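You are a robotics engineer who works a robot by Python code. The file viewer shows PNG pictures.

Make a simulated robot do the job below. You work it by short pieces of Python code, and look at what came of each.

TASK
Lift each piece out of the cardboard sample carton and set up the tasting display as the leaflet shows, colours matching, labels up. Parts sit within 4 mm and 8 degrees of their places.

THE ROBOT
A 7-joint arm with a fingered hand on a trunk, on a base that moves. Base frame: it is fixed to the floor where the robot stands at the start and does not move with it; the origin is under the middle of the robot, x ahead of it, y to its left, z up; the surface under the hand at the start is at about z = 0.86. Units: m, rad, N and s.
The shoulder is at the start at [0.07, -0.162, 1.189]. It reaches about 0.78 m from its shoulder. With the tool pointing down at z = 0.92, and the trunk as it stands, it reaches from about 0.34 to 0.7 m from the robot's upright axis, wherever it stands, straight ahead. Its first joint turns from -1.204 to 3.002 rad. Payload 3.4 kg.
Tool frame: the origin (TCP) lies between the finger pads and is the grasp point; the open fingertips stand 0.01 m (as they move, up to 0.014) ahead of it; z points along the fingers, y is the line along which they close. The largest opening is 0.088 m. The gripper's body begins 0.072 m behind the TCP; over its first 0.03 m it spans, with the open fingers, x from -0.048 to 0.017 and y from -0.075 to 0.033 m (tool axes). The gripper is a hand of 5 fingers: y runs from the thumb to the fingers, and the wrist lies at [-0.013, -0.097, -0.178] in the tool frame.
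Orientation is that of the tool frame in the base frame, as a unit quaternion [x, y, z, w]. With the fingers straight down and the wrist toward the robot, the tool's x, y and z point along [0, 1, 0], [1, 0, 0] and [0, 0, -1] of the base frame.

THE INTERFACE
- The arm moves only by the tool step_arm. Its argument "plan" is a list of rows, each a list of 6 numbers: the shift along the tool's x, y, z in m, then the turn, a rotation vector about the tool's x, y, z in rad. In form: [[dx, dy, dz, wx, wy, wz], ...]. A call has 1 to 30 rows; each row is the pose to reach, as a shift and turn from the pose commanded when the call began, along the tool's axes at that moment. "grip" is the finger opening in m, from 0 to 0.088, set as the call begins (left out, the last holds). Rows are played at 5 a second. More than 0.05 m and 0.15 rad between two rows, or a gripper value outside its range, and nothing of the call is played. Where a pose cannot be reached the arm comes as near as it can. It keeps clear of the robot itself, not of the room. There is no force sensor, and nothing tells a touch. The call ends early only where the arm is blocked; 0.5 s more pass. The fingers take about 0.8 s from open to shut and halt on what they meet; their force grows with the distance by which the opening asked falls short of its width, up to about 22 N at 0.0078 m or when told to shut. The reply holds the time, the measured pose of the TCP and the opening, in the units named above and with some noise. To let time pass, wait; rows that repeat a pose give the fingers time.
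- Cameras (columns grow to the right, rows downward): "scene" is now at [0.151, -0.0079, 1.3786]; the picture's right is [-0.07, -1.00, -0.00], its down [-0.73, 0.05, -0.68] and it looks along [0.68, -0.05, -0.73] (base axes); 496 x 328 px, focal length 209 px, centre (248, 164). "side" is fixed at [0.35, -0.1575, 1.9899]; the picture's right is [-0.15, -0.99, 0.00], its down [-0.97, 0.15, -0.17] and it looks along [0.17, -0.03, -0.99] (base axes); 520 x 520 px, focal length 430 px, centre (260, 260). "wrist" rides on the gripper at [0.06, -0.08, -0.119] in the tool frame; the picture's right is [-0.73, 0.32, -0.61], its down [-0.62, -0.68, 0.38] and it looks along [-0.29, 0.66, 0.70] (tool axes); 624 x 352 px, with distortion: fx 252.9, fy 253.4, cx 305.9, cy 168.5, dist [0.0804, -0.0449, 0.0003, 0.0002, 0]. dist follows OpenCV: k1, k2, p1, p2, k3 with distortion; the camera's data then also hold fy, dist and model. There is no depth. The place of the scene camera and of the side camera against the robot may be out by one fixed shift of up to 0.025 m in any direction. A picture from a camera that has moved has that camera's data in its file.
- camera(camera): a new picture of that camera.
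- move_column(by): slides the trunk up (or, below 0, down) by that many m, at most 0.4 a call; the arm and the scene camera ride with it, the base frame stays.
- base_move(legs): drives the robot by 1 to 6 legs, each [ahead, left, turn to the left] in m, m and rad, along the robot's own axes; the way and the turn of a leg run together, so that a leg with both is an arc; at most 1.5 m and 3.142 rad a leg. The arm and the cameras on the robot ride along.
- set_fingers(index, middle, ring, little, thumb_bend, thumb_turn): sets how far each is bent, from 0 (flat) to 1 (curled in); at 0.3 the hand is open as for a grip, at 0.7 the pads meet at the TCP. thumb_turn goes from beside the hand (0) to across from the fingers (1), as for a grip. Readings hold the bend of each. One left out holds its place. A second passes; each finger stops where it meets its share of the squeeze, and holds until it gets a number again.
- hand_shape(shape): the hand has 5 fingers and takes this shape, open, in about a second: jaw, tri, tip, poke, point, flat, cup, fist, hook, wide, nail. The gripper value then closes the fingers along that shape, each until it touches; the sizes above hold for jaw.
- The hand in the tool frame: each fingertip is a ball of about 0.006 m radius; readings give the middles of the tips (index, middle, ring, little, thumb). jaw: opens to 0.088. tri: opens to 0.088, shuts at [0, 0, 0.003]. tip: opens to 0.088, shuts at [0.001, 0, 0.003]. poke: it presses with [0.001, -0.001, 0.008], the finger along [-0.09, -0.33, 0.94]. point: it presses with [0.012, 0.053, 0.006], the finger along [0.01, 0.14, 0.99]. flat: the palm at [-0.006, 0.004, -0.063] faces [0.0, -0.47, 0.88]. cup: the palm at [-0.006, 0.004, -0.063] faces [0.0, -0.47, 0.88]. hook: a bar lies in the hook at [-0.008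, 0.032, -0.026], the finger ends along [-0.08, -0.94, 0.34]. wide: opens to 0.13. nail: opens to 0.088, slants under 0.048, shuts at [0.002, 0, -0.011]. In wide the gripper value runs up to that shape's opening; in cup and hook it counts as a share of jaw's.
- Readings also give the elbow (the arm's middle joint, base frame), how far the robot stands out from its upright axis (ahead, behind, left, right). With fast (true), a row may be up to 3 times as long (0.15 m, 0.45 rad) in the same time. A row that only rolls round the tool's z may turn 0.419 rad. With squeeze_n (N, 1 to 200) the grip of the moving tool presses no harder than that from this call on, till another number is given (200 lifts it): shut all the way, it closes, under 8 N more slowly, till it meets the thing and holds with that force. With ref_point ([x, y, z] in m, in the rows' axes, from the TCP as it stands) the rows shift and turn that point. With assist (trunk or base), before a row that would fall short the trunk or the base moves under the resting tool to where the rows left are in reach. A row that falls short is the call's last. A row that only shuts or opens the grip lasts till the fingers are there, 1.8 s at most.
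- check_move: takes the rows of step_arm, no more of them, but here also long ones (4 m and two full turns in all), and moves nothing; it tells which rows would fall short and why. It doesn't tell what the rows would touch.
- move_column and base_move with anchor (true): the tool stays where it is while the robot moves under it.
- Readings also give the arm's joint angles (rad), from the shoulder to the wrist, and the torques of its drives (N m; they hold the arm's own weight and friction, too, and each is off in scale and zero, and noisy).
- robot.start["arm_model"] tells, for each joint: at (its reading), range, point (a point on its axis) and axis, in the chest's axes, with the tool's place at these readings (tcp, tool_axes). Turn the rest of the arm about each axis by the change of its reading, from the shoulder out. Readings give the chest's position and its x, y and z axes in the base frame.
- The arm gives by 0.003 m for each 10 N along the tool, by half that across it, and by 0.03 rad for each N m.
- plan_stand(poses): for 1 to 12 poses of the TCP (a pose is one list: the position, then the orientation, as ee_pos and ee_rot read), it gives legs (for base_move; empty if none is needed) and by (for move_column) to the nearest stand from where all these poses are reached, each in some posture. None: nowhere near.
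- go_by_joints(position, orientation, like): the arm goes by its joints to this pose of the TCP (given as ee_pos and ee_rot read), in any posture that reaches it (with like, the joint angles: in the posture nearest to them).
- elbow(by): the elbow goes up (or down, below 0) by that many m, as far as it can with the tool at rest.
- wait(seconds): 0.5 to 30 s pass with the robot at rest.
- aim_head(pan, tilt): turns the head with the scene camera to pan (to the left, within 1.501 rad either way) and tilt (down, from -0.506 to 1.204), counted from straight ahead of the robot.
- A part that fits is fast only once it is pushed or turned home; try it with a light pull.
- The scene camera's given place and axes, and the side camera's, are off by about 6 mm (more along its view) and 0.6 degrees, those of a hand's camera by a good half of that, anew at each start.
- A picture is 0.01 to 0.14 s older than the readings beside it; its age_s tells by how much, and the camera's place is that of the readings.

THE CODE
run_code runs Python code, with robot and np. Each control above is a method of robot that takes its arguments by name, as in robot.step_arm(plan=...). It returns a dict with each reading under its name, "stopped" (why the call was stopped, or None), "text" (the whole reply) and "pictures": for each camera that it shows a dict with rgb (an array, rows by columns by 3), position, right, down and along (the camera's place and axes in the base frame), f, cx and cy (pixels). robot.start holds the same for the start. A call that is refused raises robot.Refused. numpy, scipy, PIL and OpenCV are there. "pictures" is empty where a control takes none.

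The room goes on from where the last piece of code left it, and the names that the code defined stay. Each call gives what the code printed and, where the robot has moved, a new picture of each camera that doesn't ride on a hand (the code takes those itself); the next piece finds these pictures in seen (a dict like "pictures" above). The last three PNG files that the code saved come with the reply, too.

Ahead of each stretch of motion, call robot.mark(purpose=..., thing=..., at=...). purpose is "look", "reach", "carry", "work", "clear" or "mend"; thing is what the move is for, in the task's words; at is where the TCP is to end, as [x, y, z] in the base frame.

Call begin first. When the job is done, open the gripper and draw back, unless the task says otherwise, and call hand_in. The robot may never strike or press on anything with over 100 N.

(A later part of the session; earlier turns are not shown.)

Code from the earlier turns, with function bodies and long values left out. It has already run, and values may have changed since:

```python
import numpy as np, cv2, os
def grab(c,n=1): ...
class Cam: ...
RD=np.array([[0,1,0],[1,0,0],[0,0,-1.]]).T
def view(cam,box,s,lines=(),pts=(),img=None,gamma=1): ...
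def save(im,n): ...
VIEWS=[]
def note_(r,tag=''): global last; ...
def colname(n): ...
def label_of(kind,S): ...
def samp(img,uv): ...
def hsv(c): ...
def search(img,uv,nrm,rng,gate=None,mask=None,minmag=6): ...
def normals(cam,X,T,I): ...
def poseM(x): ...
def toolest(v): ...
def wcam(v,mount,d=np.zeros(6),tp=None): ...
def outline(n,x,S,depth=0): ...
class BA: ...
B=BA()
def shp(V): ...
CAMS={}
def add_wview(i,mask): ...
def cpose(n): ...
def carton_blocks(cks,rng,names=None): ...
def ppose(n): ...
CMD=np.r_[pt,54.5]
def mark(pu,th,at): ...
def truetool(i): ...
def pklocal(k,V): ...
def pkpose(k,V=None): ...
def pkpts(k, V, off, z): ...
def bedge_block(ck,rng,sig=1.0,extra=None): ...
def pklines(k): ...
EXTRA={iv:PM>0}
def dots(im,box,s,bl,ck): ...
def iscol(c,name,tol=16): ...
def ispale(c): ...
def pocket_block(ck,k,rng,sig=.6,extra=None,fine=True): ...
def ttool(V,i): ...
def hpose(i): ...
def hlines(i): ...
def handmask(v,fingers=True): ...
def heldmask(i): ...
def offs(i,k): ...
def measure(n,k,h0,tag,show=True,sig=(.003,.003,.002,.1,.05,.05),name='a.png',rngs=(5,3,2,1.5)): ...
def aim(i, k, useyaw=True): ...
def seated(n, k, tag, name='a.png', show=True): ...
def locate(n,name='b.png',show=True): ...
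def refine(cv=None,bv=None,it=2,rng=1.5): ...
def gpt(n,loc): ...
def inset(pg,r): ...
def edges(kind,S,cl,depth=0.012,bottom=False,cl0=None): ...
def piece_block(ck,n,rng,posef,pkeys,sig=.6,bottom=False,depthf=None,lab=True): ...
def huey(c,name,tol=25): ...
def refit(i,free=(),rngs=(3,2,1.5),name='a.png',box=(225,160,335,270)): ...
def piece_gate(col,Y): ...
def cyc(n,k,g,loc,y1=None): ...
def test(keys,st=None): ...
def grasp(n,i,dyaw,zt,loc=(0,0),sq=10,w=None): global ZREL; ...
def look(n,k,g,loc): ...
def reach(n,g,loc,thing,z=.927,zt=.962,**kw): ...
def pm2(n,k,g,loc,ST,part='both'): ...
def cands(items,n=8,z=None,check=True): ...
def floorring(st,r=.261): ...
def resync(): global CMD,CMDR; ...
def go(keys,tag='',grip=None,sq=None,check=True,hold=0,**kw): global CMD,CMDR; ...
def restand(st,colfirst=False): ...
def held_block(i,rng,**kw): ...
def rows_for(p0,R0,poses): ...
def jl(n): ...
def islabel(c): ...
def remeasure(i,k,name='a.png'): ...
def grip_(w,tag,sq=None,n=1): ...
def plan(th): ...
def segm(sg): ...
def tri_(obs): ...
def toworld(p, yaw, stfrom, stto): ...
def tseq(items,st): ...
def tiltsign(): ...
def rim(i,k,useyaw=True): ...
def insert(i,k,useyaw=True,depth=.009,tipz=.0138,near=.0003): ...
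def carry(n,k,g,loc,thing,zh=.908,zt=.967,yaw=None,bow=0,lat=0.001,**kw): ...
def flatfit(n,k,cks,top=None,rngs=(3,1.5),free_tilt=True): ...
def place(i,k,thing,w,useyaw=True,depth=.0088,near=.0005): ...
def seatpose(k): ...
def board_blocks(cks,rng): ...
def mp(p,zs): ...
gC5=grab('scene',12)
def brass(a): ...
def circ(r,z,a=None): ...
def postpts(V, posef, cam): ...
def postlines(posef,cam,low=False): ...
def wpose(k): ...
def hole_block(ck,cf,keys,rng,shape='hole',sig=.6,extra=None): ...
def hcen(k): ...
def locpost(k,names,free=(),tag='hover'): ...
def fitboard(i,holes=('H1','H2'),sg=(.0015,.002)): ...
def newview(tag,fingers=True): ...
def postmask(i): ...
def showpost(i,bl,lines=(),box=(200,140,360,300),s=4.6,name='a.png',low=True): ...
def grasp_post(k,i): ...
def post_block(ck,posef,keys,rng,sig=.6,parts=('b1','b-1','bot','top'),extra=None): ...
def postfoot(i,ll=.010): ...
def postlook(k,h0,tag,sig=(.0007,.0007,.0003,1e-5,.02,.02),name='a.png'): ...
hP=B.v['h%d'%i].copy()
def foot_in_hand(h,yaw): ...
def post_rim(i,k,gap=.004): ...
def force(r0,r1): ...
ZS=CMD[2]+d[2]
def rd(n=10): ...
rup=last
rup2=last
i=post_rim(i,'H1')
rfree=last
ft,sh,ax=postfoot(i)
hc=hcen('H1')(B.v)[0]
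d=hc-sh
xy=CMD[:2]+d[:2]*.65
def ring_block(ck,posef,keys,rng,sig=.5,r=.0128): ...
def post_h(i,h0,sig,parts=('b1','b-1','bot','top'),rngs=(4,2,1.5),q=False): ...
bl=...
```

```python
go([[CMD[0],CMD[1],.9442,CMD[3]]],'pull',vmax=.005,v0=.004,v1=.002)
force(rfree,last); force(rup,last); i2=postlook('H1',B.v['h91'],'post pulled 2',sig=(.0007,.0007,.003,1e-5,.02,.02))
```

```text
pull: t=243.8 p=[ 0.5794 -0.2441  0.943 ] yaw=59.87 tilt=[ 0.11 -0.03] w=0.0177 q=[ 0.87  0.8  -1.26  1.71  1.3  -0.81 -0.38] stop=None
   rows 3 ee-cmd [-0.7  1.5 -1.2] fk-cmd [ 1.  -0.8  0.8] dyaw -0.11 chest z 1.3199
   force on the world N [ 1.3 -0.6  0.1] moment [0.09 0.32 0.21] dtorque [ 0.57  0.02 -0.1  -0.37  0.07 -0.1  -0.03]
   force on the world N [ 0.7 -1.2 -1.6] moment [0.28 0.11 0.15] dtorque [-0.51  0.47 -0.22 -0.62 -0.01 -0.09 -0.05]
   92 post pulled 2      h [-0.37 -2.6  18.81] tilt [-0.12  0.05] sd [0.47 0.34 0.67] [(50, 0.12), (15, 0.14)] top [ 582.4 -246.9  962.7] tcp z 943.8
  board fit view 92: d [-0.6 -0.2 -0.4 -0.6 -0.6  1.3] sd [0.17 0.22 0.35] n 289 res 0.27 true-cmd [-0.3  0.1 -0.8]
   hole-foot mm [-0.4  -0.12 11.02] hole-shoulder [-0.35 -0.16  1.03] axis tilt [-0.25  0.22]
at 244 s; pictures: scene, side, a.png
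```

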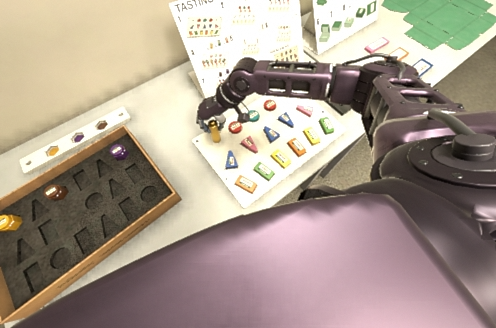

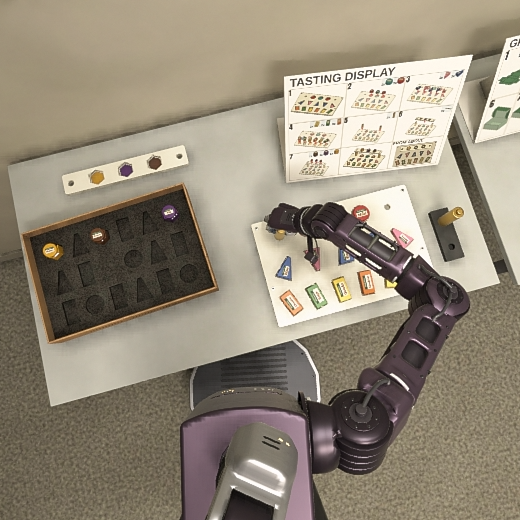

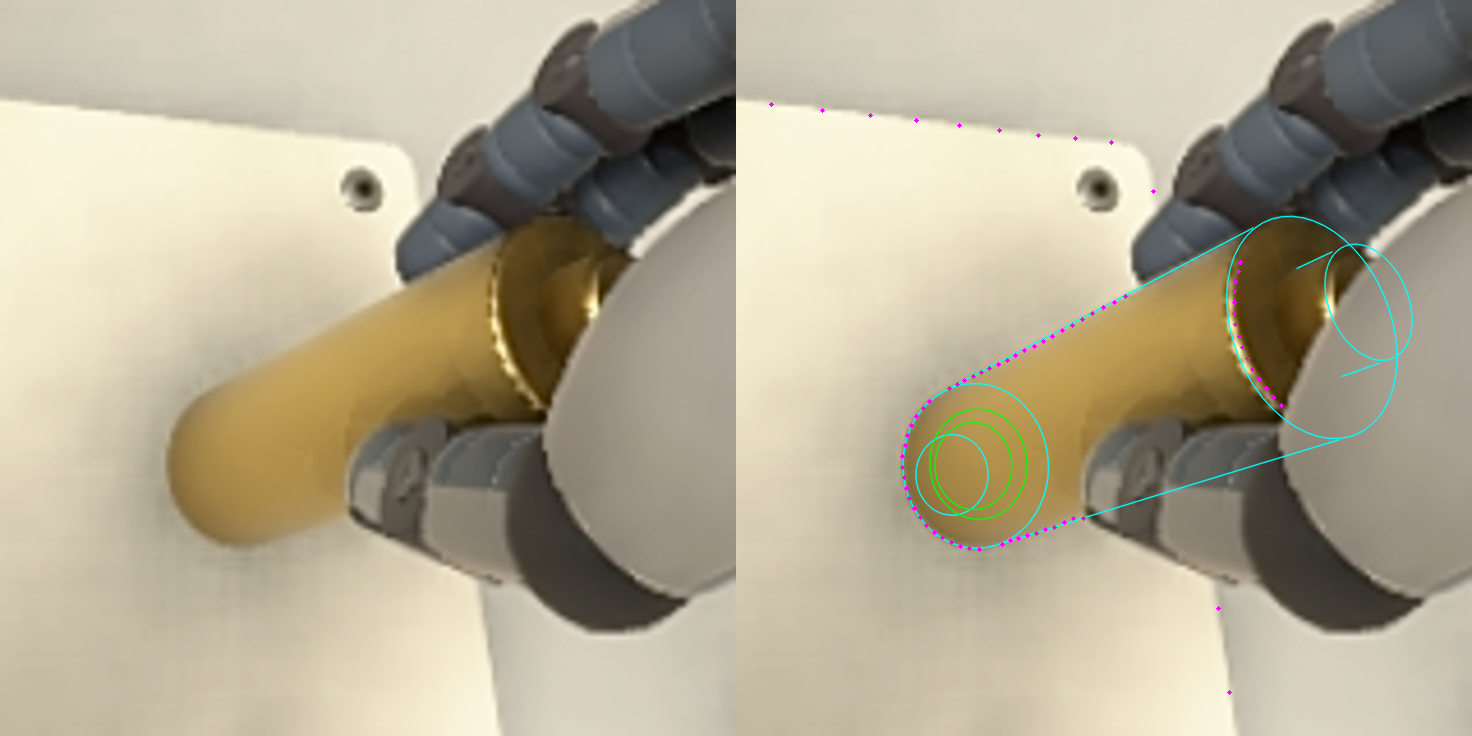

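```python
rn=last
go([[CMD[0],CMD[1],.9463,CMD[3]]],'pull',vmax=.002,v0=.002,v1=.002)
force(rfree,last); force(rn,last); i2=postlook('H1',B.v['h92'],'post pulled 2b',sig=(.0007,.0007,.003,1e-5,.02,.02))
```

```text
pull: t=244.5 p=[ 0.5796 -0.2455  0.9464] yaw=59.87 tilt=[ 0.11 -0.03] w=0.0177 q=[ 0.87  0.81 -1.26  1.72  1.3  -0.82 -0.38] stop=None
   rows 2 ee-cmd [-0.5  0.1  0.1] fk-cmd [ 1.  -0.8  2.1] dyaw -0.2 chest z 1.3201
   force on the world N [ 0.4 -0.1  1. ] moment [-0.14  0.25  0.08] dtorque [ 0.66 -0.08 -0.07 -0.05  0.05 -0.17  0.02]
   force on the world N [-0.9  0.5  0.9] moment [-0.22 -0.07 -0.13] dtorque [ 0.09 -0.1   0.03  0.32 -0.02 -0.07  0.05]
   93 post pulled 2b     h [-0.11 -2.82 18.45] tilt [0.05 0.18] sd [0.48 0.34 0.67] [(50, 0.12), (14, 0.07)] top [ 582.8 -247.3  965.9] tcp z 947.4
  board fit view 93: d [-0.2  0.2 -0.  -0.4 -0.6  1.2] sd [0.17 0.21 0.34] n 289 res 0.28 true-cmd [ 0.2 -0.1  1.1]
   hole-foot mm [-0.81 -0.04  7.36] hole-shoulder [-0.8  -0.09 -2.64] axis tilt [-0.02  0.24]
at 245 s; pictures: scene, side, a.png
```

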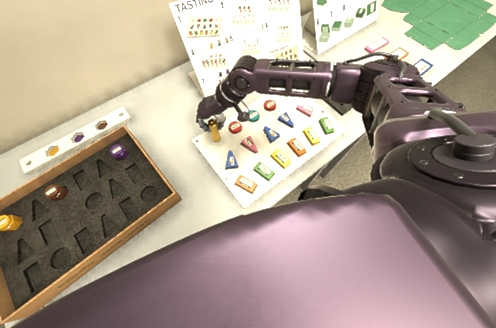

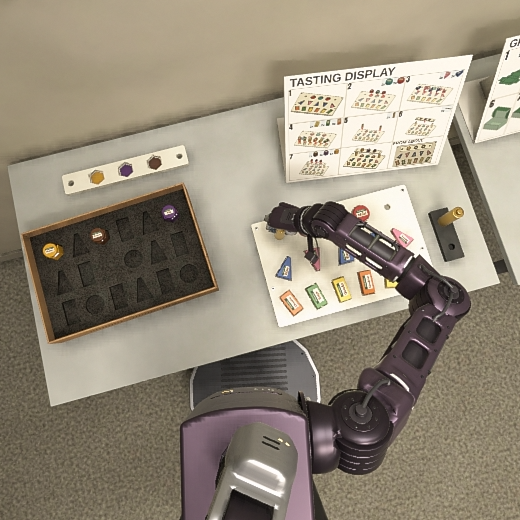

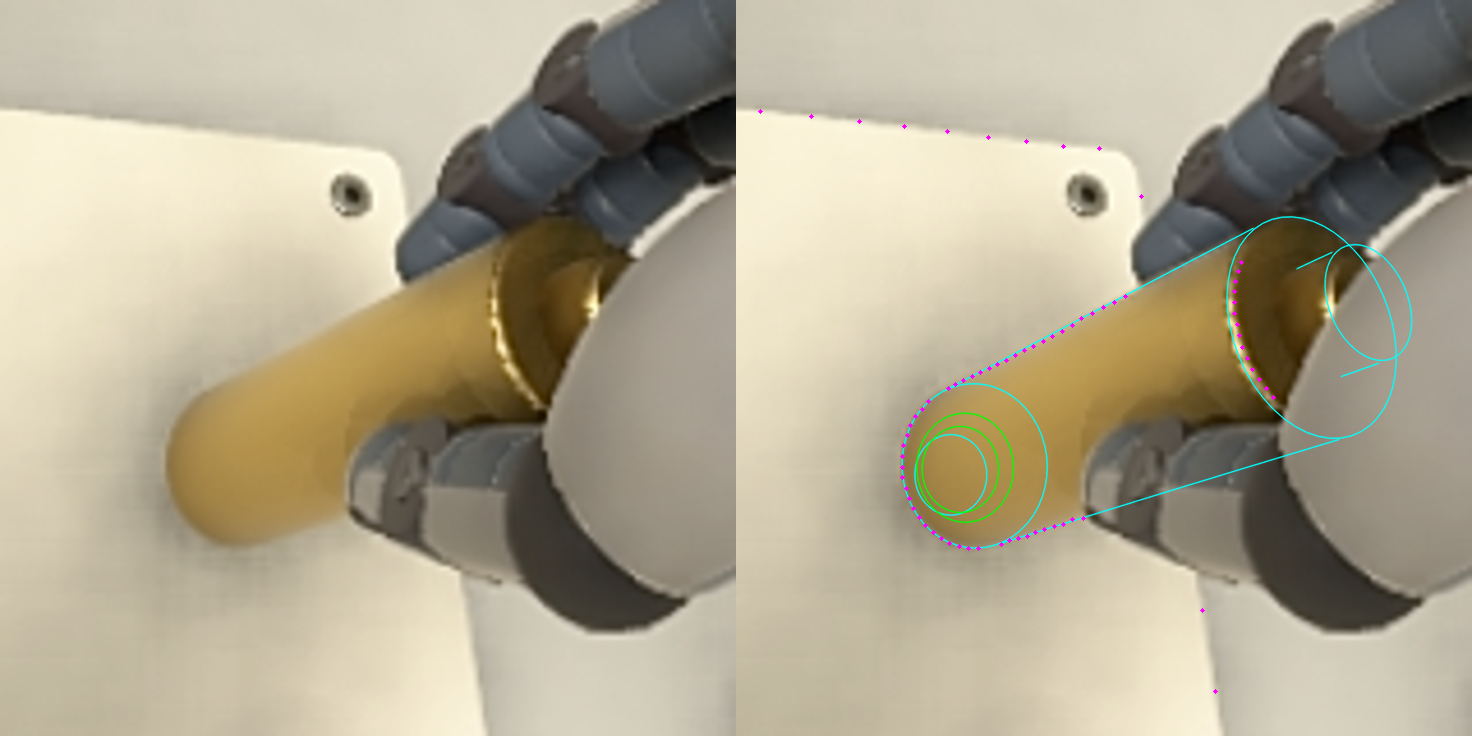

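```python
cs=CAMS['s5'][0](B.v); c81=CAMS[81][0](B.v)
# leaflet corners: side picture and view 81
TR,_=tri_([(cs,(275+1385/7,50+33/7),1),(c81,(1156/2.2,47/2.2),3)]); BR,_r=tri_([(cs,(275+1138/7,50+805/7),1),(c81,(718/2.2,305/2.2),3)]); print(TR,BR,_,_r)
BLf=cs.onz(np.array([275+82/7,50+930/7]),BR[2]); print(BLf)
eu=(BR-BLf); Wl=np.linalg.norm(eu); eu/=Wl; ev=TR-BR; ev-=eu*(ev@eu); Hl=np.linalg.norm(ev); ev/=Hl; print(Wl,Hl)
def leaf(cam,ur,vr,res,img=None):
    U,V=np.meshgrid(np.arange(*ur,res),np.arange(vr[1],vr[0],-res)); X=BLf+U[...,None]*eu+V[...,None]*ev; uv=(cam.proj(X)-.5).astype(np.float32)
    return cv2.remap(cam.rgb if img is None else img,uv[...,0],uv[...,1],cv2.INTER_CUBIC)
X5=BLf+eu*Wl*.5+ev*Hl*.43; sc=[]
for k in CAMS:
    if isinstance(k,str): continue
    c=CAMS[k][0](B.v); q=(X5-c.pos)@c.R
    if q[2]>.05 and abs(q[0]/q[2])<1.15 and abs(q[1]/q[2])<.62:
        uv=c.proj(X5); m=CAMS[k][3]
        if 10<uv[0]<614 and 10<uv[1]<342 and not m[int(uv[1]),int(uv[0])]: sc.append((round(q[2],3),k,np.round(uv)))
print(sorted(sc,key=lambda a:a[0])[:12])
ims=[leaf(CAMS[k][0](B.v),(Wl*.3,Wl*.7),(Hl*.25,Hl*.62),.00028) for _,k,_ in sorted(sc,key=lambda a:a[0])[:4]]
save(np.concatenate([np.concatenate(ims[:2],1),np.concatenate(ims[2:4],1)],0),'a.png')
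```

```text
[ 0.8626 -0.7128  1.1219] [ 0.6961 -0.6789  0.8852] [array([-0.24,  0.07]), array([0.13, 0.05])] [array([-5.88,  3.73]), array([3.6 , 1.08])]
[ 0.7173 -0.29    0.8852]
0.38955053799950645 0.2902976077021697
[]
Traceback (most recent call last):
  File "code108", line 18, in <module>
    save(np.concatenate([np.concatenate(ims[:2],1),np.concatenate(ims[2:4],1)],0),'a.png')
                         ~~~~~~~~~~~~~~^^^^^^^^^^^
ValueError: need at least one array to concatenate
at 245 s; pictures: none, as the robot has not moved
```

```python
print([(k,v['tag']) for k,v in enumerate(VIEWS[:8])], [k for k in CAMS if isinstance(k,str)])
BR=cs.onz(np.array([275+1138/7,50+805/7]),.866); BLf=cs.onz(np.array([275+82/7,50+930/7]),.866)
eu=(BR-BLf); Wl=np.linalg.norm(eu); eu/=Wl; ev=TR-BR; ev-=eu*(ev@eu); Hl=np.linalg.norm(ev); ev/=Hl; print(BLf,BR,Wl,Hl)
X5=BLf+eu*Wl*.5+ev*Hl*.43; sc=[]
for k,v in enumerate(VIEWS):
    c=CAMS[k][0](B.v) if k in CAMS else Cam(v['p']); q=(X5-c.pos)@c.R
    if q[2]>.05 and abs(q[0]/q[2])<1.4 and abs(q[1]/q[2])<.75: sc.append((round(q[2],3),k,np.round(c.proj(X5))))
print(sorted(sc,key=lambda a:a[0]))
save(leaf(c81,(0,Wl),(0,Hl),.0004),'a.png'); save(leaf(Cam(gC5),(0,Wl),(0,Hl),.0004),'b.png')
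```

```text
[(0, 'start'), (1, 'stand1'), (2, 'above red1'), (3, 'hover red1'), (4, 'held red1 in carton'), (5, 'held red1 in carton 2'), (6, 'red1 over R1'), (7, 'red1 at rim')] ['s', 'c', 'c4', 's5']
[ 0.7238 -0.2922  0.866 ] [ 0.7103 -0.7062  0.866 ] 0.41416439035306296 0.2978938114575378
[(np.float64(0.176), 12, array([613., 325.])), (np.float64(0.176), 13, array([613., 325.])), (np.float64(0.19), 11, array([580., 326.])), (np.float64(0.215), 17, array([532., 161.])), (np.float64(0.217), 16, array([531., 163.])), (np.float64(0.23), 15, array([506., 171.])), (np.float64(0.234), 73, array([630., 343.])), (np.float64(0.235), 74, array([630., 342.])), (np.float64(0.242), 72, array([621., 346.])), (np.float64(0.249), 71, array([612., 348.])), (np.float64(0.301), 80, array([594., 229.])), (np.float64(0.302), 79, array([593., 229.])), (np.float64(0.306), 78, array([582., 233.])), (np.float64(0.313), 77, array([572., 235.])), (np.float64(0.36), 81, array([324., -19.])), (np.float64(0.791), 1, array([449., 282.])), (np.float64(0.817), 0, array([463., 229.]))]
at 245 s; pictures: a.png, b.png
```

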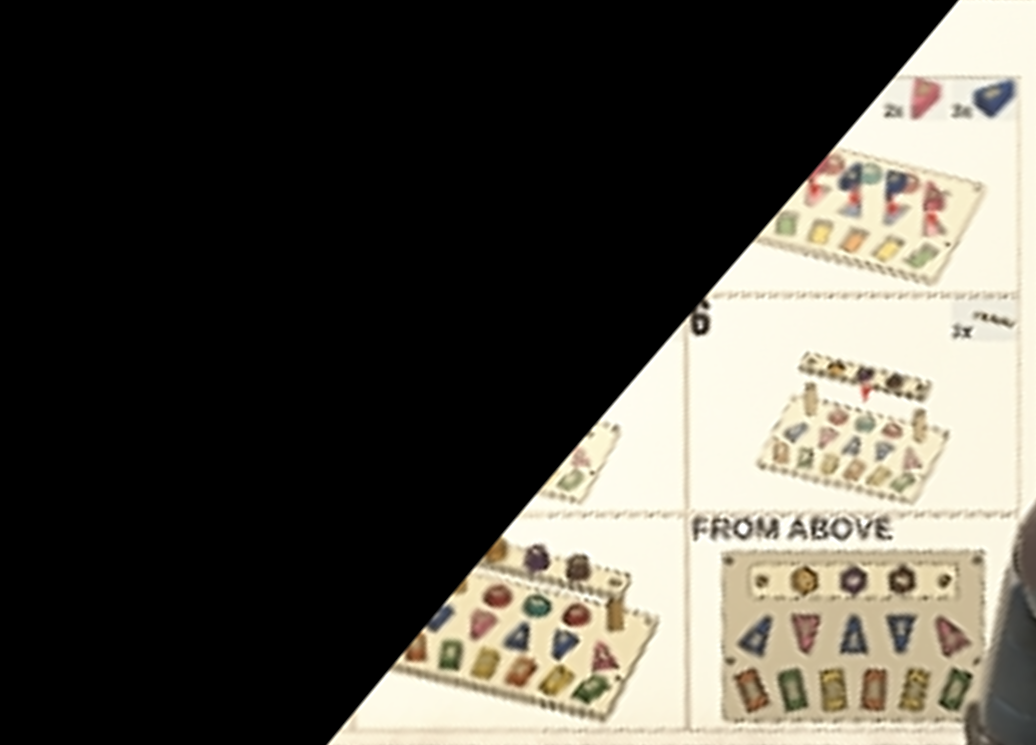

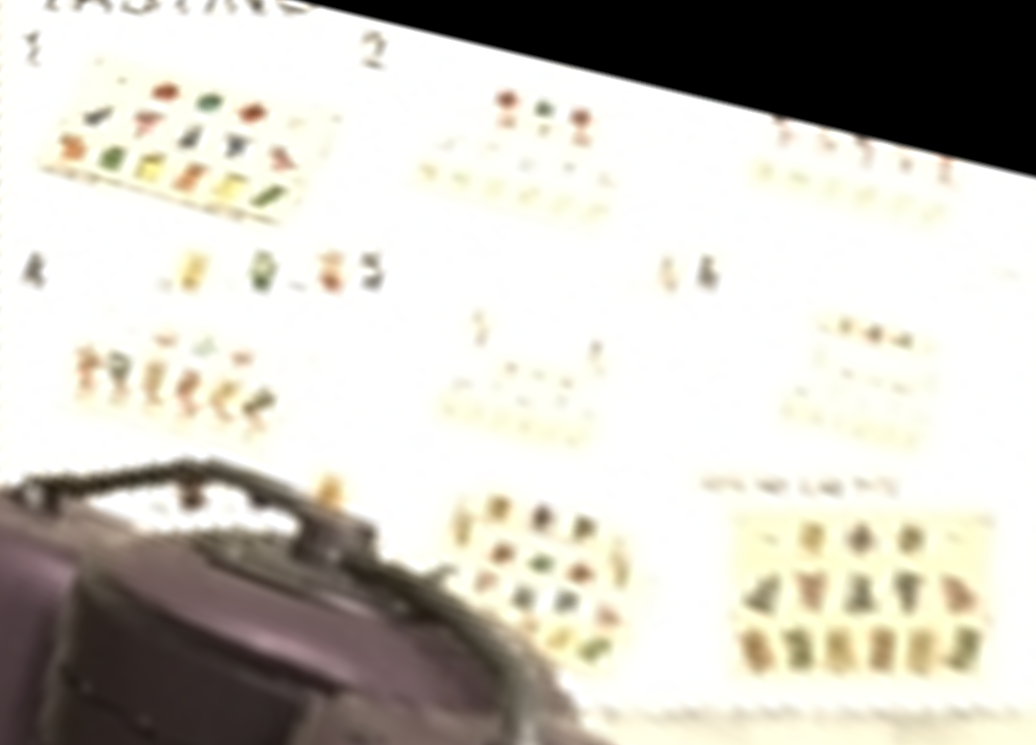

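```python
go([[CMD[0],CMD[1],.9245,CMD[3]]],'press',vmax=.005,v0=.004,v1=.003)
force(rfree,last)
i1=postlook('H1',B.v['h91'],'post pressed 3',sig=(.0007,.0007,.003,1e-5,.02,.02))
```

```text
press: t=245.9 p=[ 0.5811 -0.245   0.938 ] yaw=59.87 tilt=[0.86 0.12] w=0.019 q=[ 0.85  0.79 -1.26  1.68  1.29 -0.78 -0.4 ] stop=None
   rows 5 ee-cmd [ 1.   0.6 13.5] fk-cmd [ 1.3  0.5 13.5] dyaw -0.28 chest z 1.3199
   force on the world N [  2.   -0.2 -25.5] moment [0.3  0.14 0.16] dtorque [-9.65  0.95 -7.6  -4.6  -0.87 -1.89 -0.21]
   94 post pressed 3     h [-1.33 -3.7  24.5 ] tilt [0.93 1.02] sd [0.51 0.37 0.66] [(45, 0.14), (11, 0.1)] top [ 583.4 -247.9  962.5] tcp z 938.0
  board fit view 94: d [-0.3  0.5 -0.  -0.3 -0.4  0.6] sd [0.16 0.23 0.36] n 248 res 0.31 true-cmd [ 0.8  1.2 13.4]
   hole-foot mm [-0.52  0.37 10.76] hole-shoulder [-0.59  0.31  0.76] axis tilt [0.39 0.32]
at 246 s; pictures: scene, side, a.png
```

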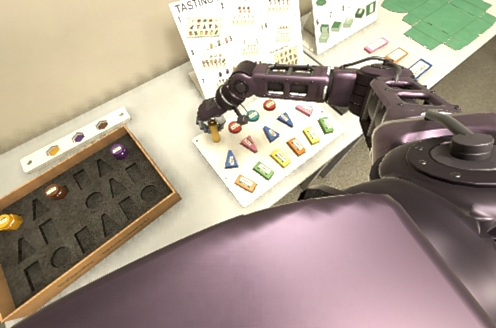

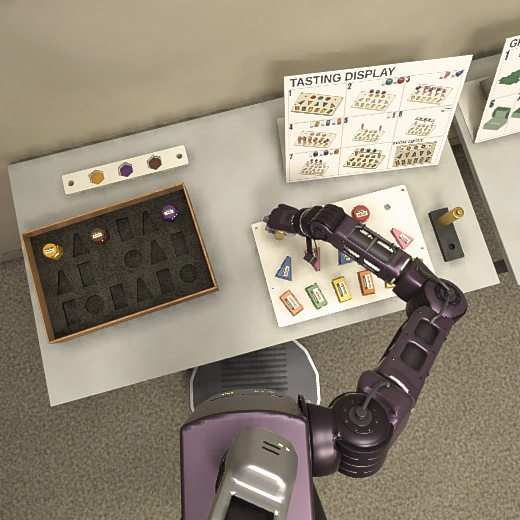

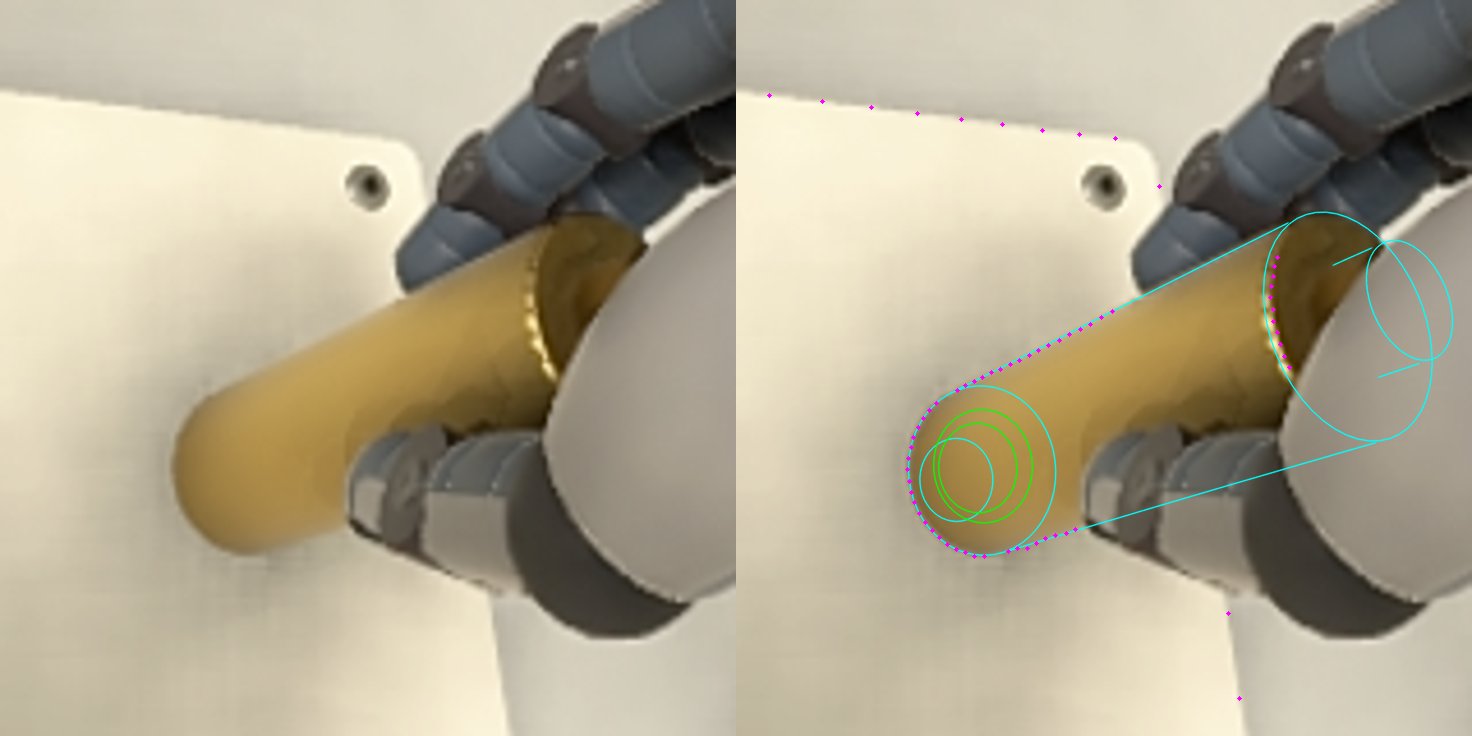

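```python
go([[CMD[0],CMD[1],.9428,CMD[3]]],'pull',vmax=.006,v0=.004,v1=.002)
force(rfree,last); i2=postlook('H1',np.r_[B.v['h94'][:2]*.7,.022,0,0,0],'post pulled 3',sig=(.001,.001,.003,1e-5,.02,.02))
```

```text
pull: t=247.1 p=[ 0.5807 -0.2466  0.9428] yaw=59.98 tilt=[ 0.33 -0.09] w=0.018 q=[ 0.88  0.8  -1.28  1.71  1.3  -0.79 -0.38] stop=None
   rows 4 ee-cmd [ 0.6 -1.   0. ] fk-cmd [ 0.4 -0.2 -0. ] dyaw -0.05 chest z 1.3195
   force on the world N [ 1.6 -0.   0.1] moment [-0.22  0.5   0.18] dtorque [ 0.48 -0.35 -0.09 -0.43  0.01 -0.33  0.01]
   95 post pulled 3      h [-1.04 -3.94 22.08] tilt [0.99 0.  ] sd [0.62 0.43 0.82] [(47, 0.14), (12, 0.11)] top [ 583.5 -249.   964.8] tcp z 942.7
  board fit view 95: d [-0.3  0.5 -0.4 -0.2 -0.   0.1] sd [0.16 0.23 0.36] n 265 res 0.33 true-cmd [ 0.3 -0.  -0.5]
   hole-foot mm [-0.32  0.08  8.8 ] hole-shoulder [-0.43  0.16 -1.2 ] axis tilt [ 0.59 -0.46]
at 247 s; pictures: scene, side, a.png
```

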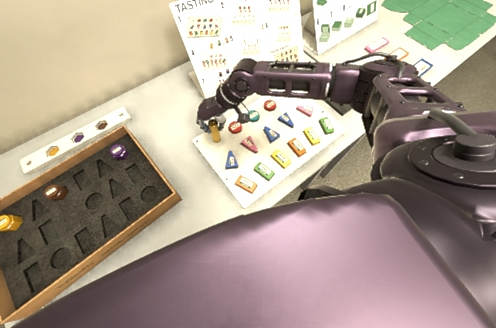

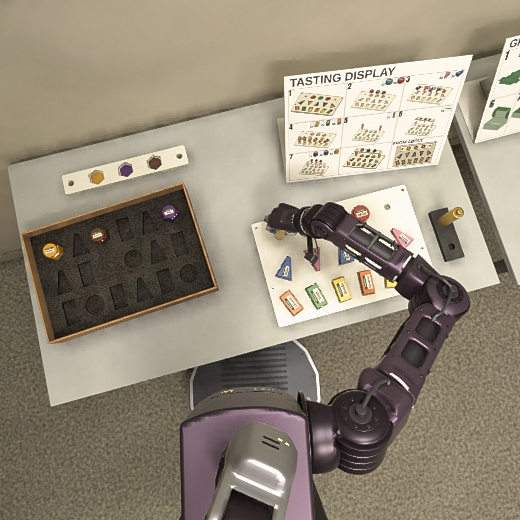

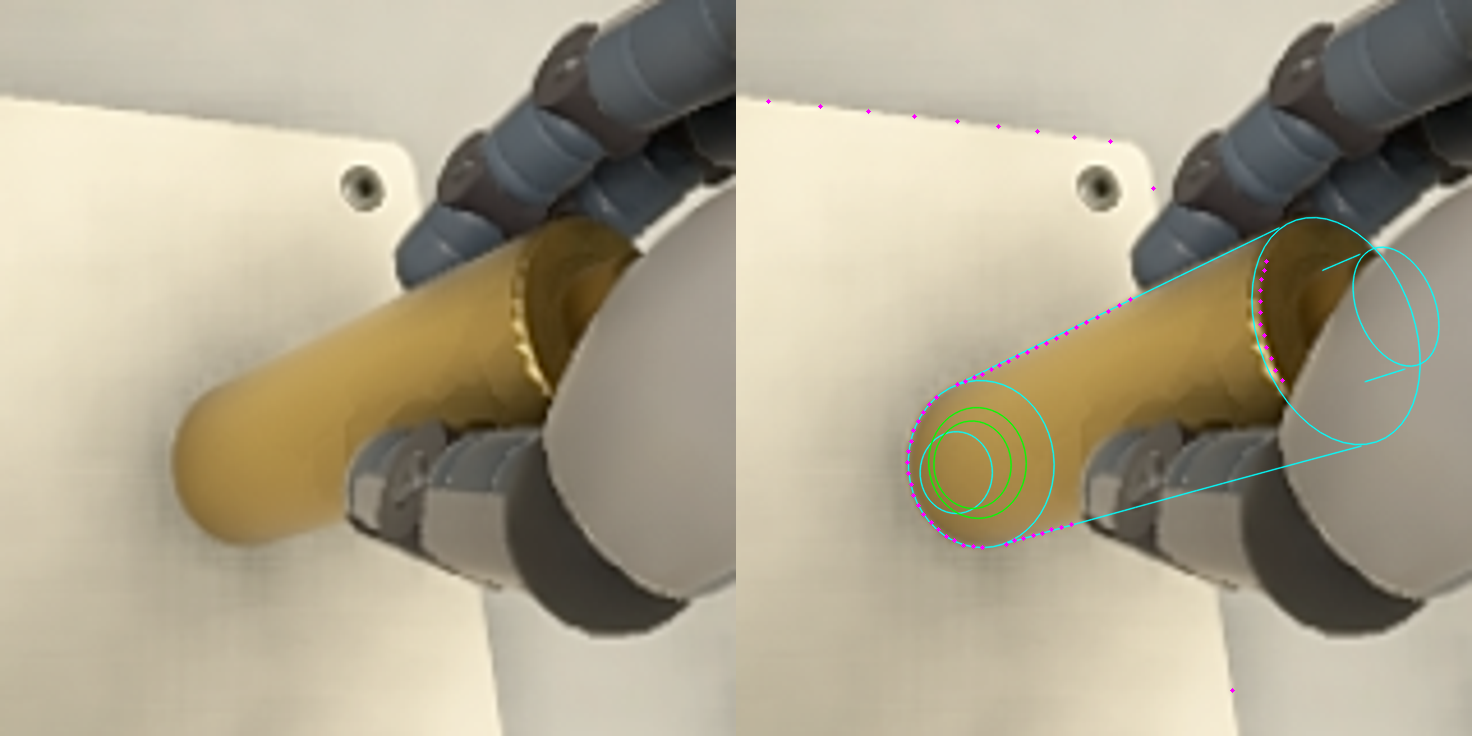

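```python
go([[CMD[0]-.0005,CMD[1]+.0006,.9362,CMD[3]]],'seat',vmax=.004,v0=.004,v1=.003); force(rfree,last)
mark('clear','post',[CMD[0],CMD[1],.997]); grip_(.043,'open')
k=newview('post2 released'); EXTRA[k]=handmask(VIEWS[k])
hc=hcen('H1')(B.v)[0]; tp,tR=ttool(B.v,k); B.add('h%d'%k,np.r_[(tR@RD.T).T@(hc+[0,0,.0885]-tp),0,0,0],1e-3); EXTRA[k]|=postmask(k); bb=fitboard(k)
tp,tR=ttool(B.v,k); bl=post_h(k,np.r_[(tR@RD.T).T@(hc+[0,0,.0885]-tp),0,0,0],[.001,.001,.002,1e-5,.02,.02]); ft,sh,ax=postfoot(k); print(hc,np.round((sh-hc)*1e3,2),np.degrees(ax[:2])); showpost(k,bl)
```

```text
seat: t=247.8 p=[ 0.5812 -0.245   0.9393] yaw=59.98 tilt=[0.36 0.02] w=0.0183 q=[ 0.87  0.8  -1.28  1.69  1.3  -0.78 -0.39] stop=None
   rows 2 ee-cmd [1.6 0.  3.1] fk-cmd [ 0.7 -0.2  3.5] dyaw -0.07 chest z 1.3201
   force on the world N [ 0.1 -1.2 -4. ] moment [-0.06  0.12  0.02] dtorque [-1.27  0.83 -1.69 -1.11 -0.26 -0.59 -0.03]
open: t=249.3 p=[ 0.5817 -0.2466  0.9376] yaw=59.98 tilt=[ 0.33 -0.09] w=0.0432 q=[ 0.87  0.8  -1.29  1.69  1.3  -0.78 -0.39] stop=None
   tips [[8.5, 28.6, 3.2], [-8.4, 28.4, 4.4], [-0.2, -27.9, 1.1]] [0.5, 0.5, 0.96, 0.97, 0.5, 1.0]
  board fit view 96: d [-0.2  0.1 -0.2 -0.4 -0.1 -0. ] sd [0.15 0.23 0.37] n 255 res 0.3 true-cmd [ 0.7 -0.4  0.8]
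   96 post2 released     h [-1.08 -3.04 25.88] tilt [0.38 0.12] sd [0.66 0.42 0.82] [(47, 0.14), (11, 0.08)] top [ 582.3 -247.8  962.9] tcp z 937.0
[ 0.5819 -0.2476  0.8744] [ 0.16 -0.29 -0.34] [0.1793 0.0397]
at 249 s; pictures: scene, side, a.png
```

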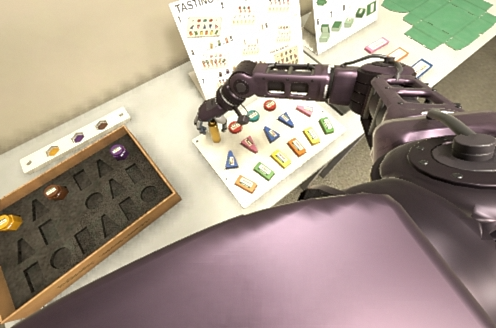

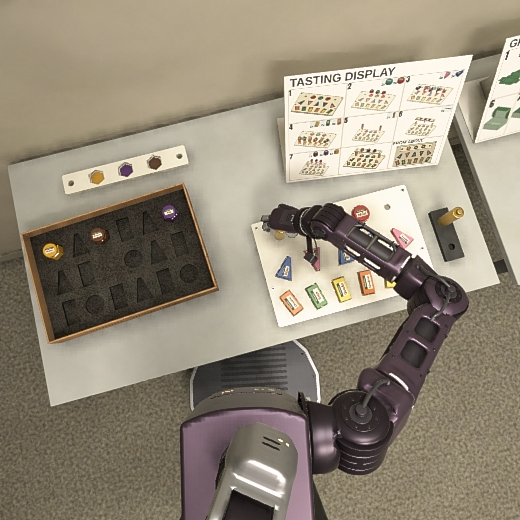

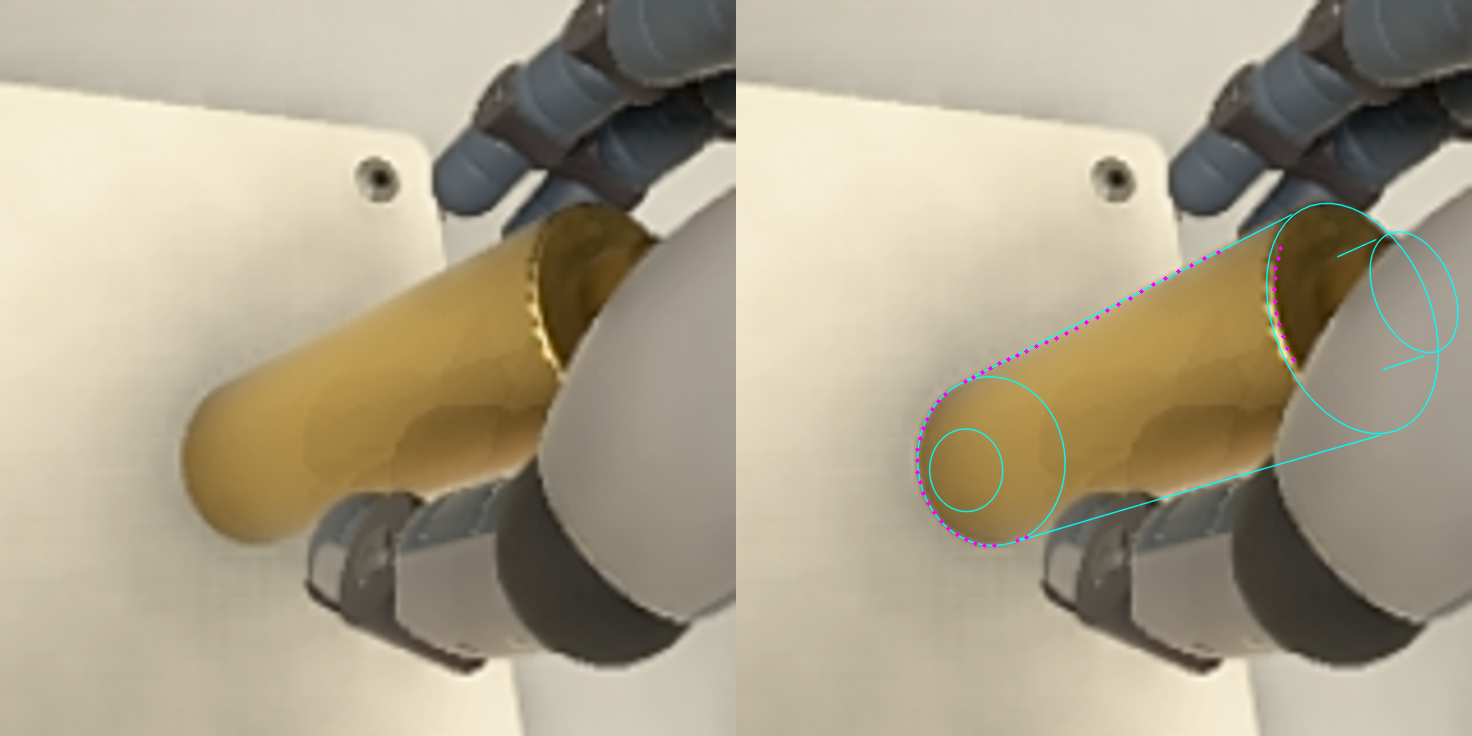

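```python
B.add('postL',np.r_[hpose(k)(B.v)[0],0,0],[.001,.001,.001,.003,.003])
p=B.v['post1']; mark('reach','post',[p[0],p[1],.943])
go([[CMD[0],CMD[1],1.002,CMD[3]],[p[0],p[1]-.001,1.0,-3],[p[0],p[1]-.001,.987,-3]],'hover',rad=[.016,.01])
i=newview('hover post1'); bb=fitboard(i)
for rng in (3,2,1.5):
    bl=[post_block(ck,wpose('post1'),['post1'],rng,sig=.6 if ck in(81,i) else 1.2) for ck in (37,38,39,'s5',81,i)]; bl=[b for b in bl if b]
    for it in range(2): rr=B.step(bl+bb,['post1','d%d'%i])
print(np.round(B.v['post1']*1e3,1),'true-cmd',np.round((ttool(B.v,i)[0]-CMD[:3])*1e3,1),[(b[0].ck,len(b[0].ob),round(float(np.median(np.abs(r))),2)) for b,r in zip(bl,rr)])
c=CAMS[i][0](B.v); save(dots(view(c,(0,0,624,352),2.3,postlines(wpose('post1'),c)),(0,0,624,352),2.3,bl,i),'a.png')
```

```text
hover: t=253.1 p=[ 0.5514 -0.6836  0.9893] yaw=-3.00 tilt=[0. 0.] w=0.0432 q=[ 0.79  1.3  -1.07  1.07  1.84 -0.65 -0.51] stop=None
   rows 14 ee-cmd [-0.3 -0.6  2.3] fk-cmd [0.  2.2 1.9] dyaw -0.02 chest z 1.3177
  board fit view 97: d [ 0.1  0.9 -0.6 -0.1 -0.   0.4] sd [0.32 0.24 0.46] n 255 res 0.28 true-cmd [0.1 1.5 1.5]
[ 551.7 -681.9  963.6    2.6    0.2] true-cmd [-0.5  1.1  2.5] [(37, 65, 0.19), (38, 62, 0.14), (39, 49, 0.18), ('s5', 100, 0.1), (81, 57, 0.14), (97, 84, 0.14)]
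at 253 s; pictures: scene, side, a.png
```

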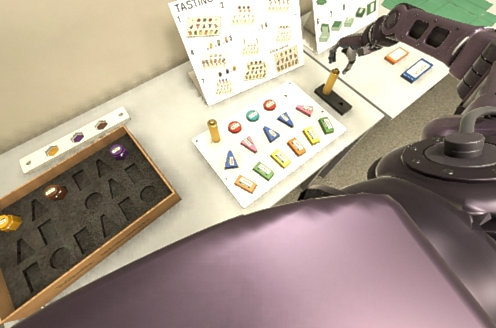

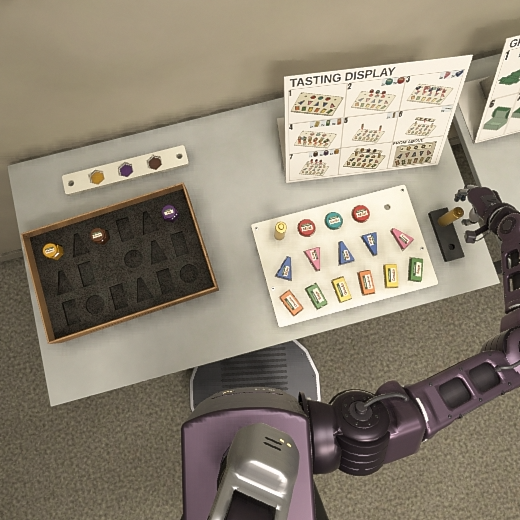

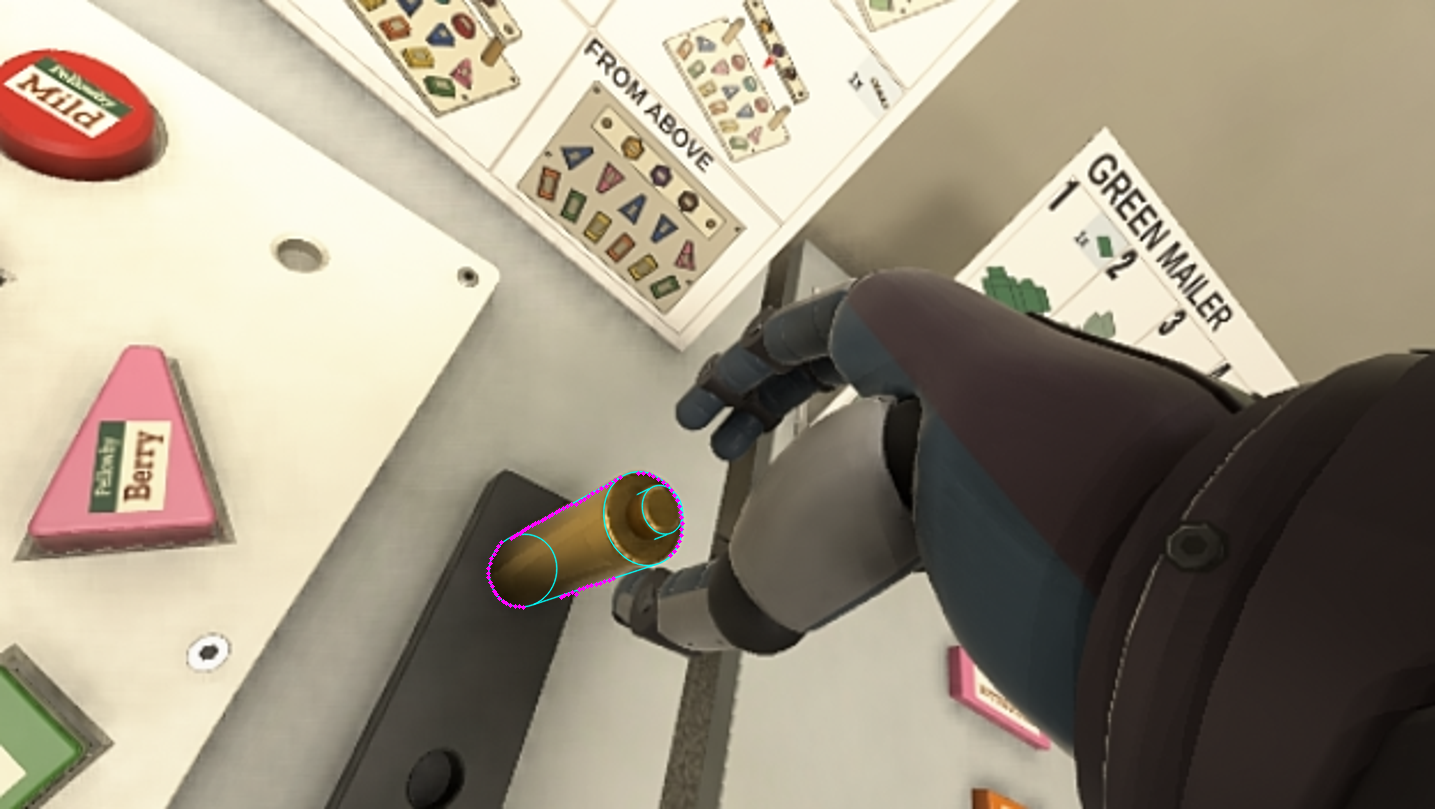

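```python
gS6=grab('side',16); gC6=grab('scene',16)
j=grasp_post('post1',i)
```

```text
down: t=254.3 p=[ 0.5531 -0.6845  0.9419] yaw=-2.84 tilt=[0.   0.16] w=0.0432 q=[ 0.71  1.18 -1.03  0.91  1.92 -0.61 -0.67] stop=None
   rows 4 ee-cmd [ 0.9 -1.5  0.8] fk-cmd [ 0.4  0.6 -0.2] dyaw 0.1 chest z 1.3177
shut: t=255.6 p=[ 0.553  -0.6847  0.9419] yaw=-2.92 tilt=[0. 0.] w=0.022 q=[ 0.71  1.18 -1.03  0.91  1.92 -0.61 -0.67] stop=None
   tips [[8.3, 16.1, 2.2], [-7.7, 14.8, 2.8], [-0.8, -16.8, 2.4]] [0.61, 0.62, 0.96, 0.97, 0.59, 1.0]
  board fit view 98: d [ 0.2  0.5 -0.8  0.1 -0.1 -0.1] sd [0.24 0.17 0.38] n 251 res 0.17 true-cmd [ 1.   0.3 -0.2]
   98 post1 gripped      h [-0.89  1.52 22.66] tilt [0.05 0.14] sd [0.36 0.25 0.46] [(47, 0.12), (15, 0.18)] top [ 552.4 -681.2  963.5] tcp z 940.8
  world [ 0.71  0.75 -0.09] axis tilt [ 0.13 -0.14]
at 256 s; pictures: scene, side, a.png
```

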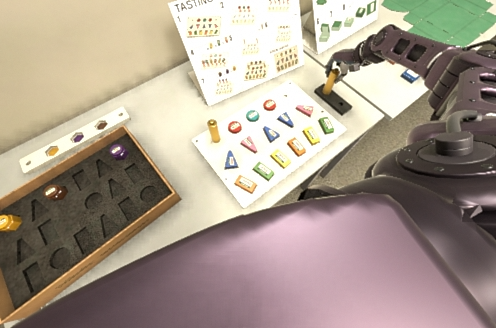

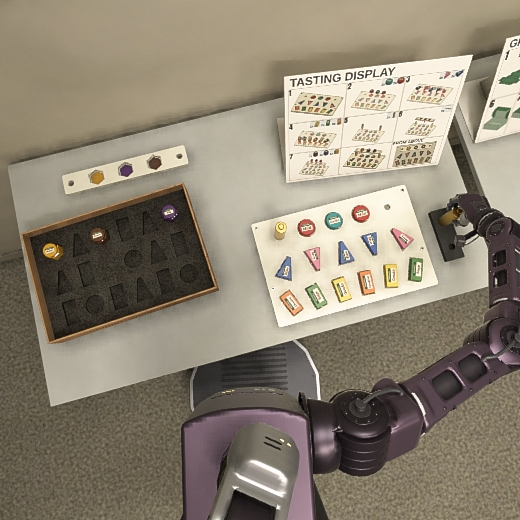

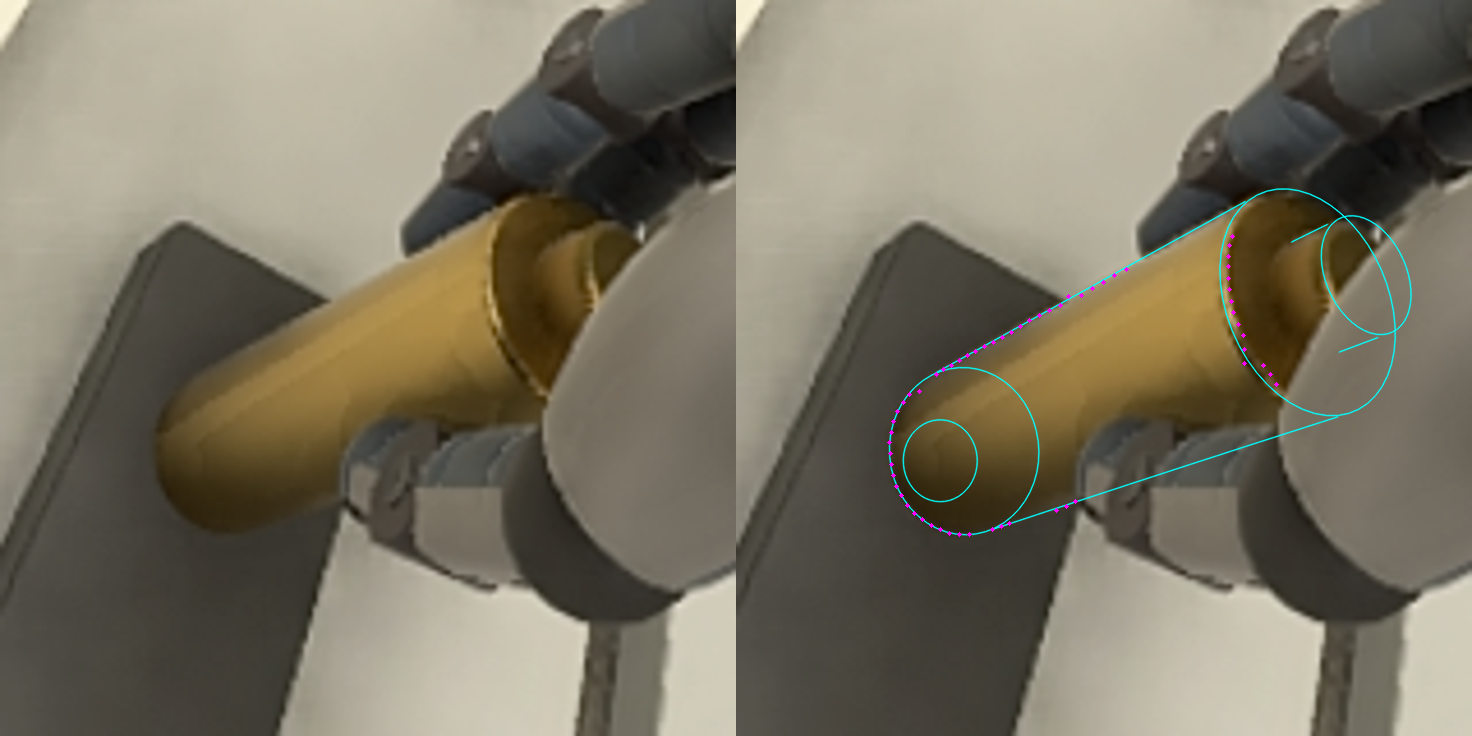

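```python
hP=B.v['h%d'%j].copy(); h2=hcen('H2')(B.v)[0]; y1=20; t=h2-foot_in_hand(hP,y1)-np.array([0,.001,.001]); mark('carry','post',[h2[0],h2[1],.941])
go([[CMD[0],CMD[1],.982,CMD[3]],[t[0],t[1],.982,y1],[t[0],t[1],t[2]+.012,y1]],'carry',rad=[.014,.014],vmax=.036,acc=.007,v0=.003)
i=postlook('H2',hP,'post1 over H2',sig=(.0012,.0012,.001,1e-5,.02,.02))
save(leaf(CAMS[i][0](B.v),(0,Wl),(0,Hl),.0004),'b.png')
```

```text
carry: t=258.9 p=[ 0.6166 -0.5474  0.9631] yaw=19.79 tilt=[0.04 0.25] w=0.0187 q=[ 0.86  1.1  -1.1   1.19  1.72 -0.71 -0.61] stop=None
   rows 11 ee-cmd [ 1.1 -0.8  1.5] fk-cmd [2.  0.  2.1] dyaw -0.14 chest z 1.3185
   99 post1 over H2      h [ 0.1   1.11 21.72] tilt [-0.22  0.77] sd [0.51 0.35 0.7 ] [(50, 0.31), (16, 0.15)] top [ 616.5 -545.7  985.2] tcp z 963.5
  board fit view 99: d [-0.8  0.9  0.1  0.6  0.5  2.3] sd [0.22 0.2  0.35] n 426 res 0.43 true-cmd [0.5 0.8 2.1]
   hole-foot mm [ -0.66   0.69 -12.12] hole-shoulder [ -0.78   0.65 -22.12] axis tilt [0.68 0.19]
at 259 s; pictures: scene, side, a.png, b.png
```

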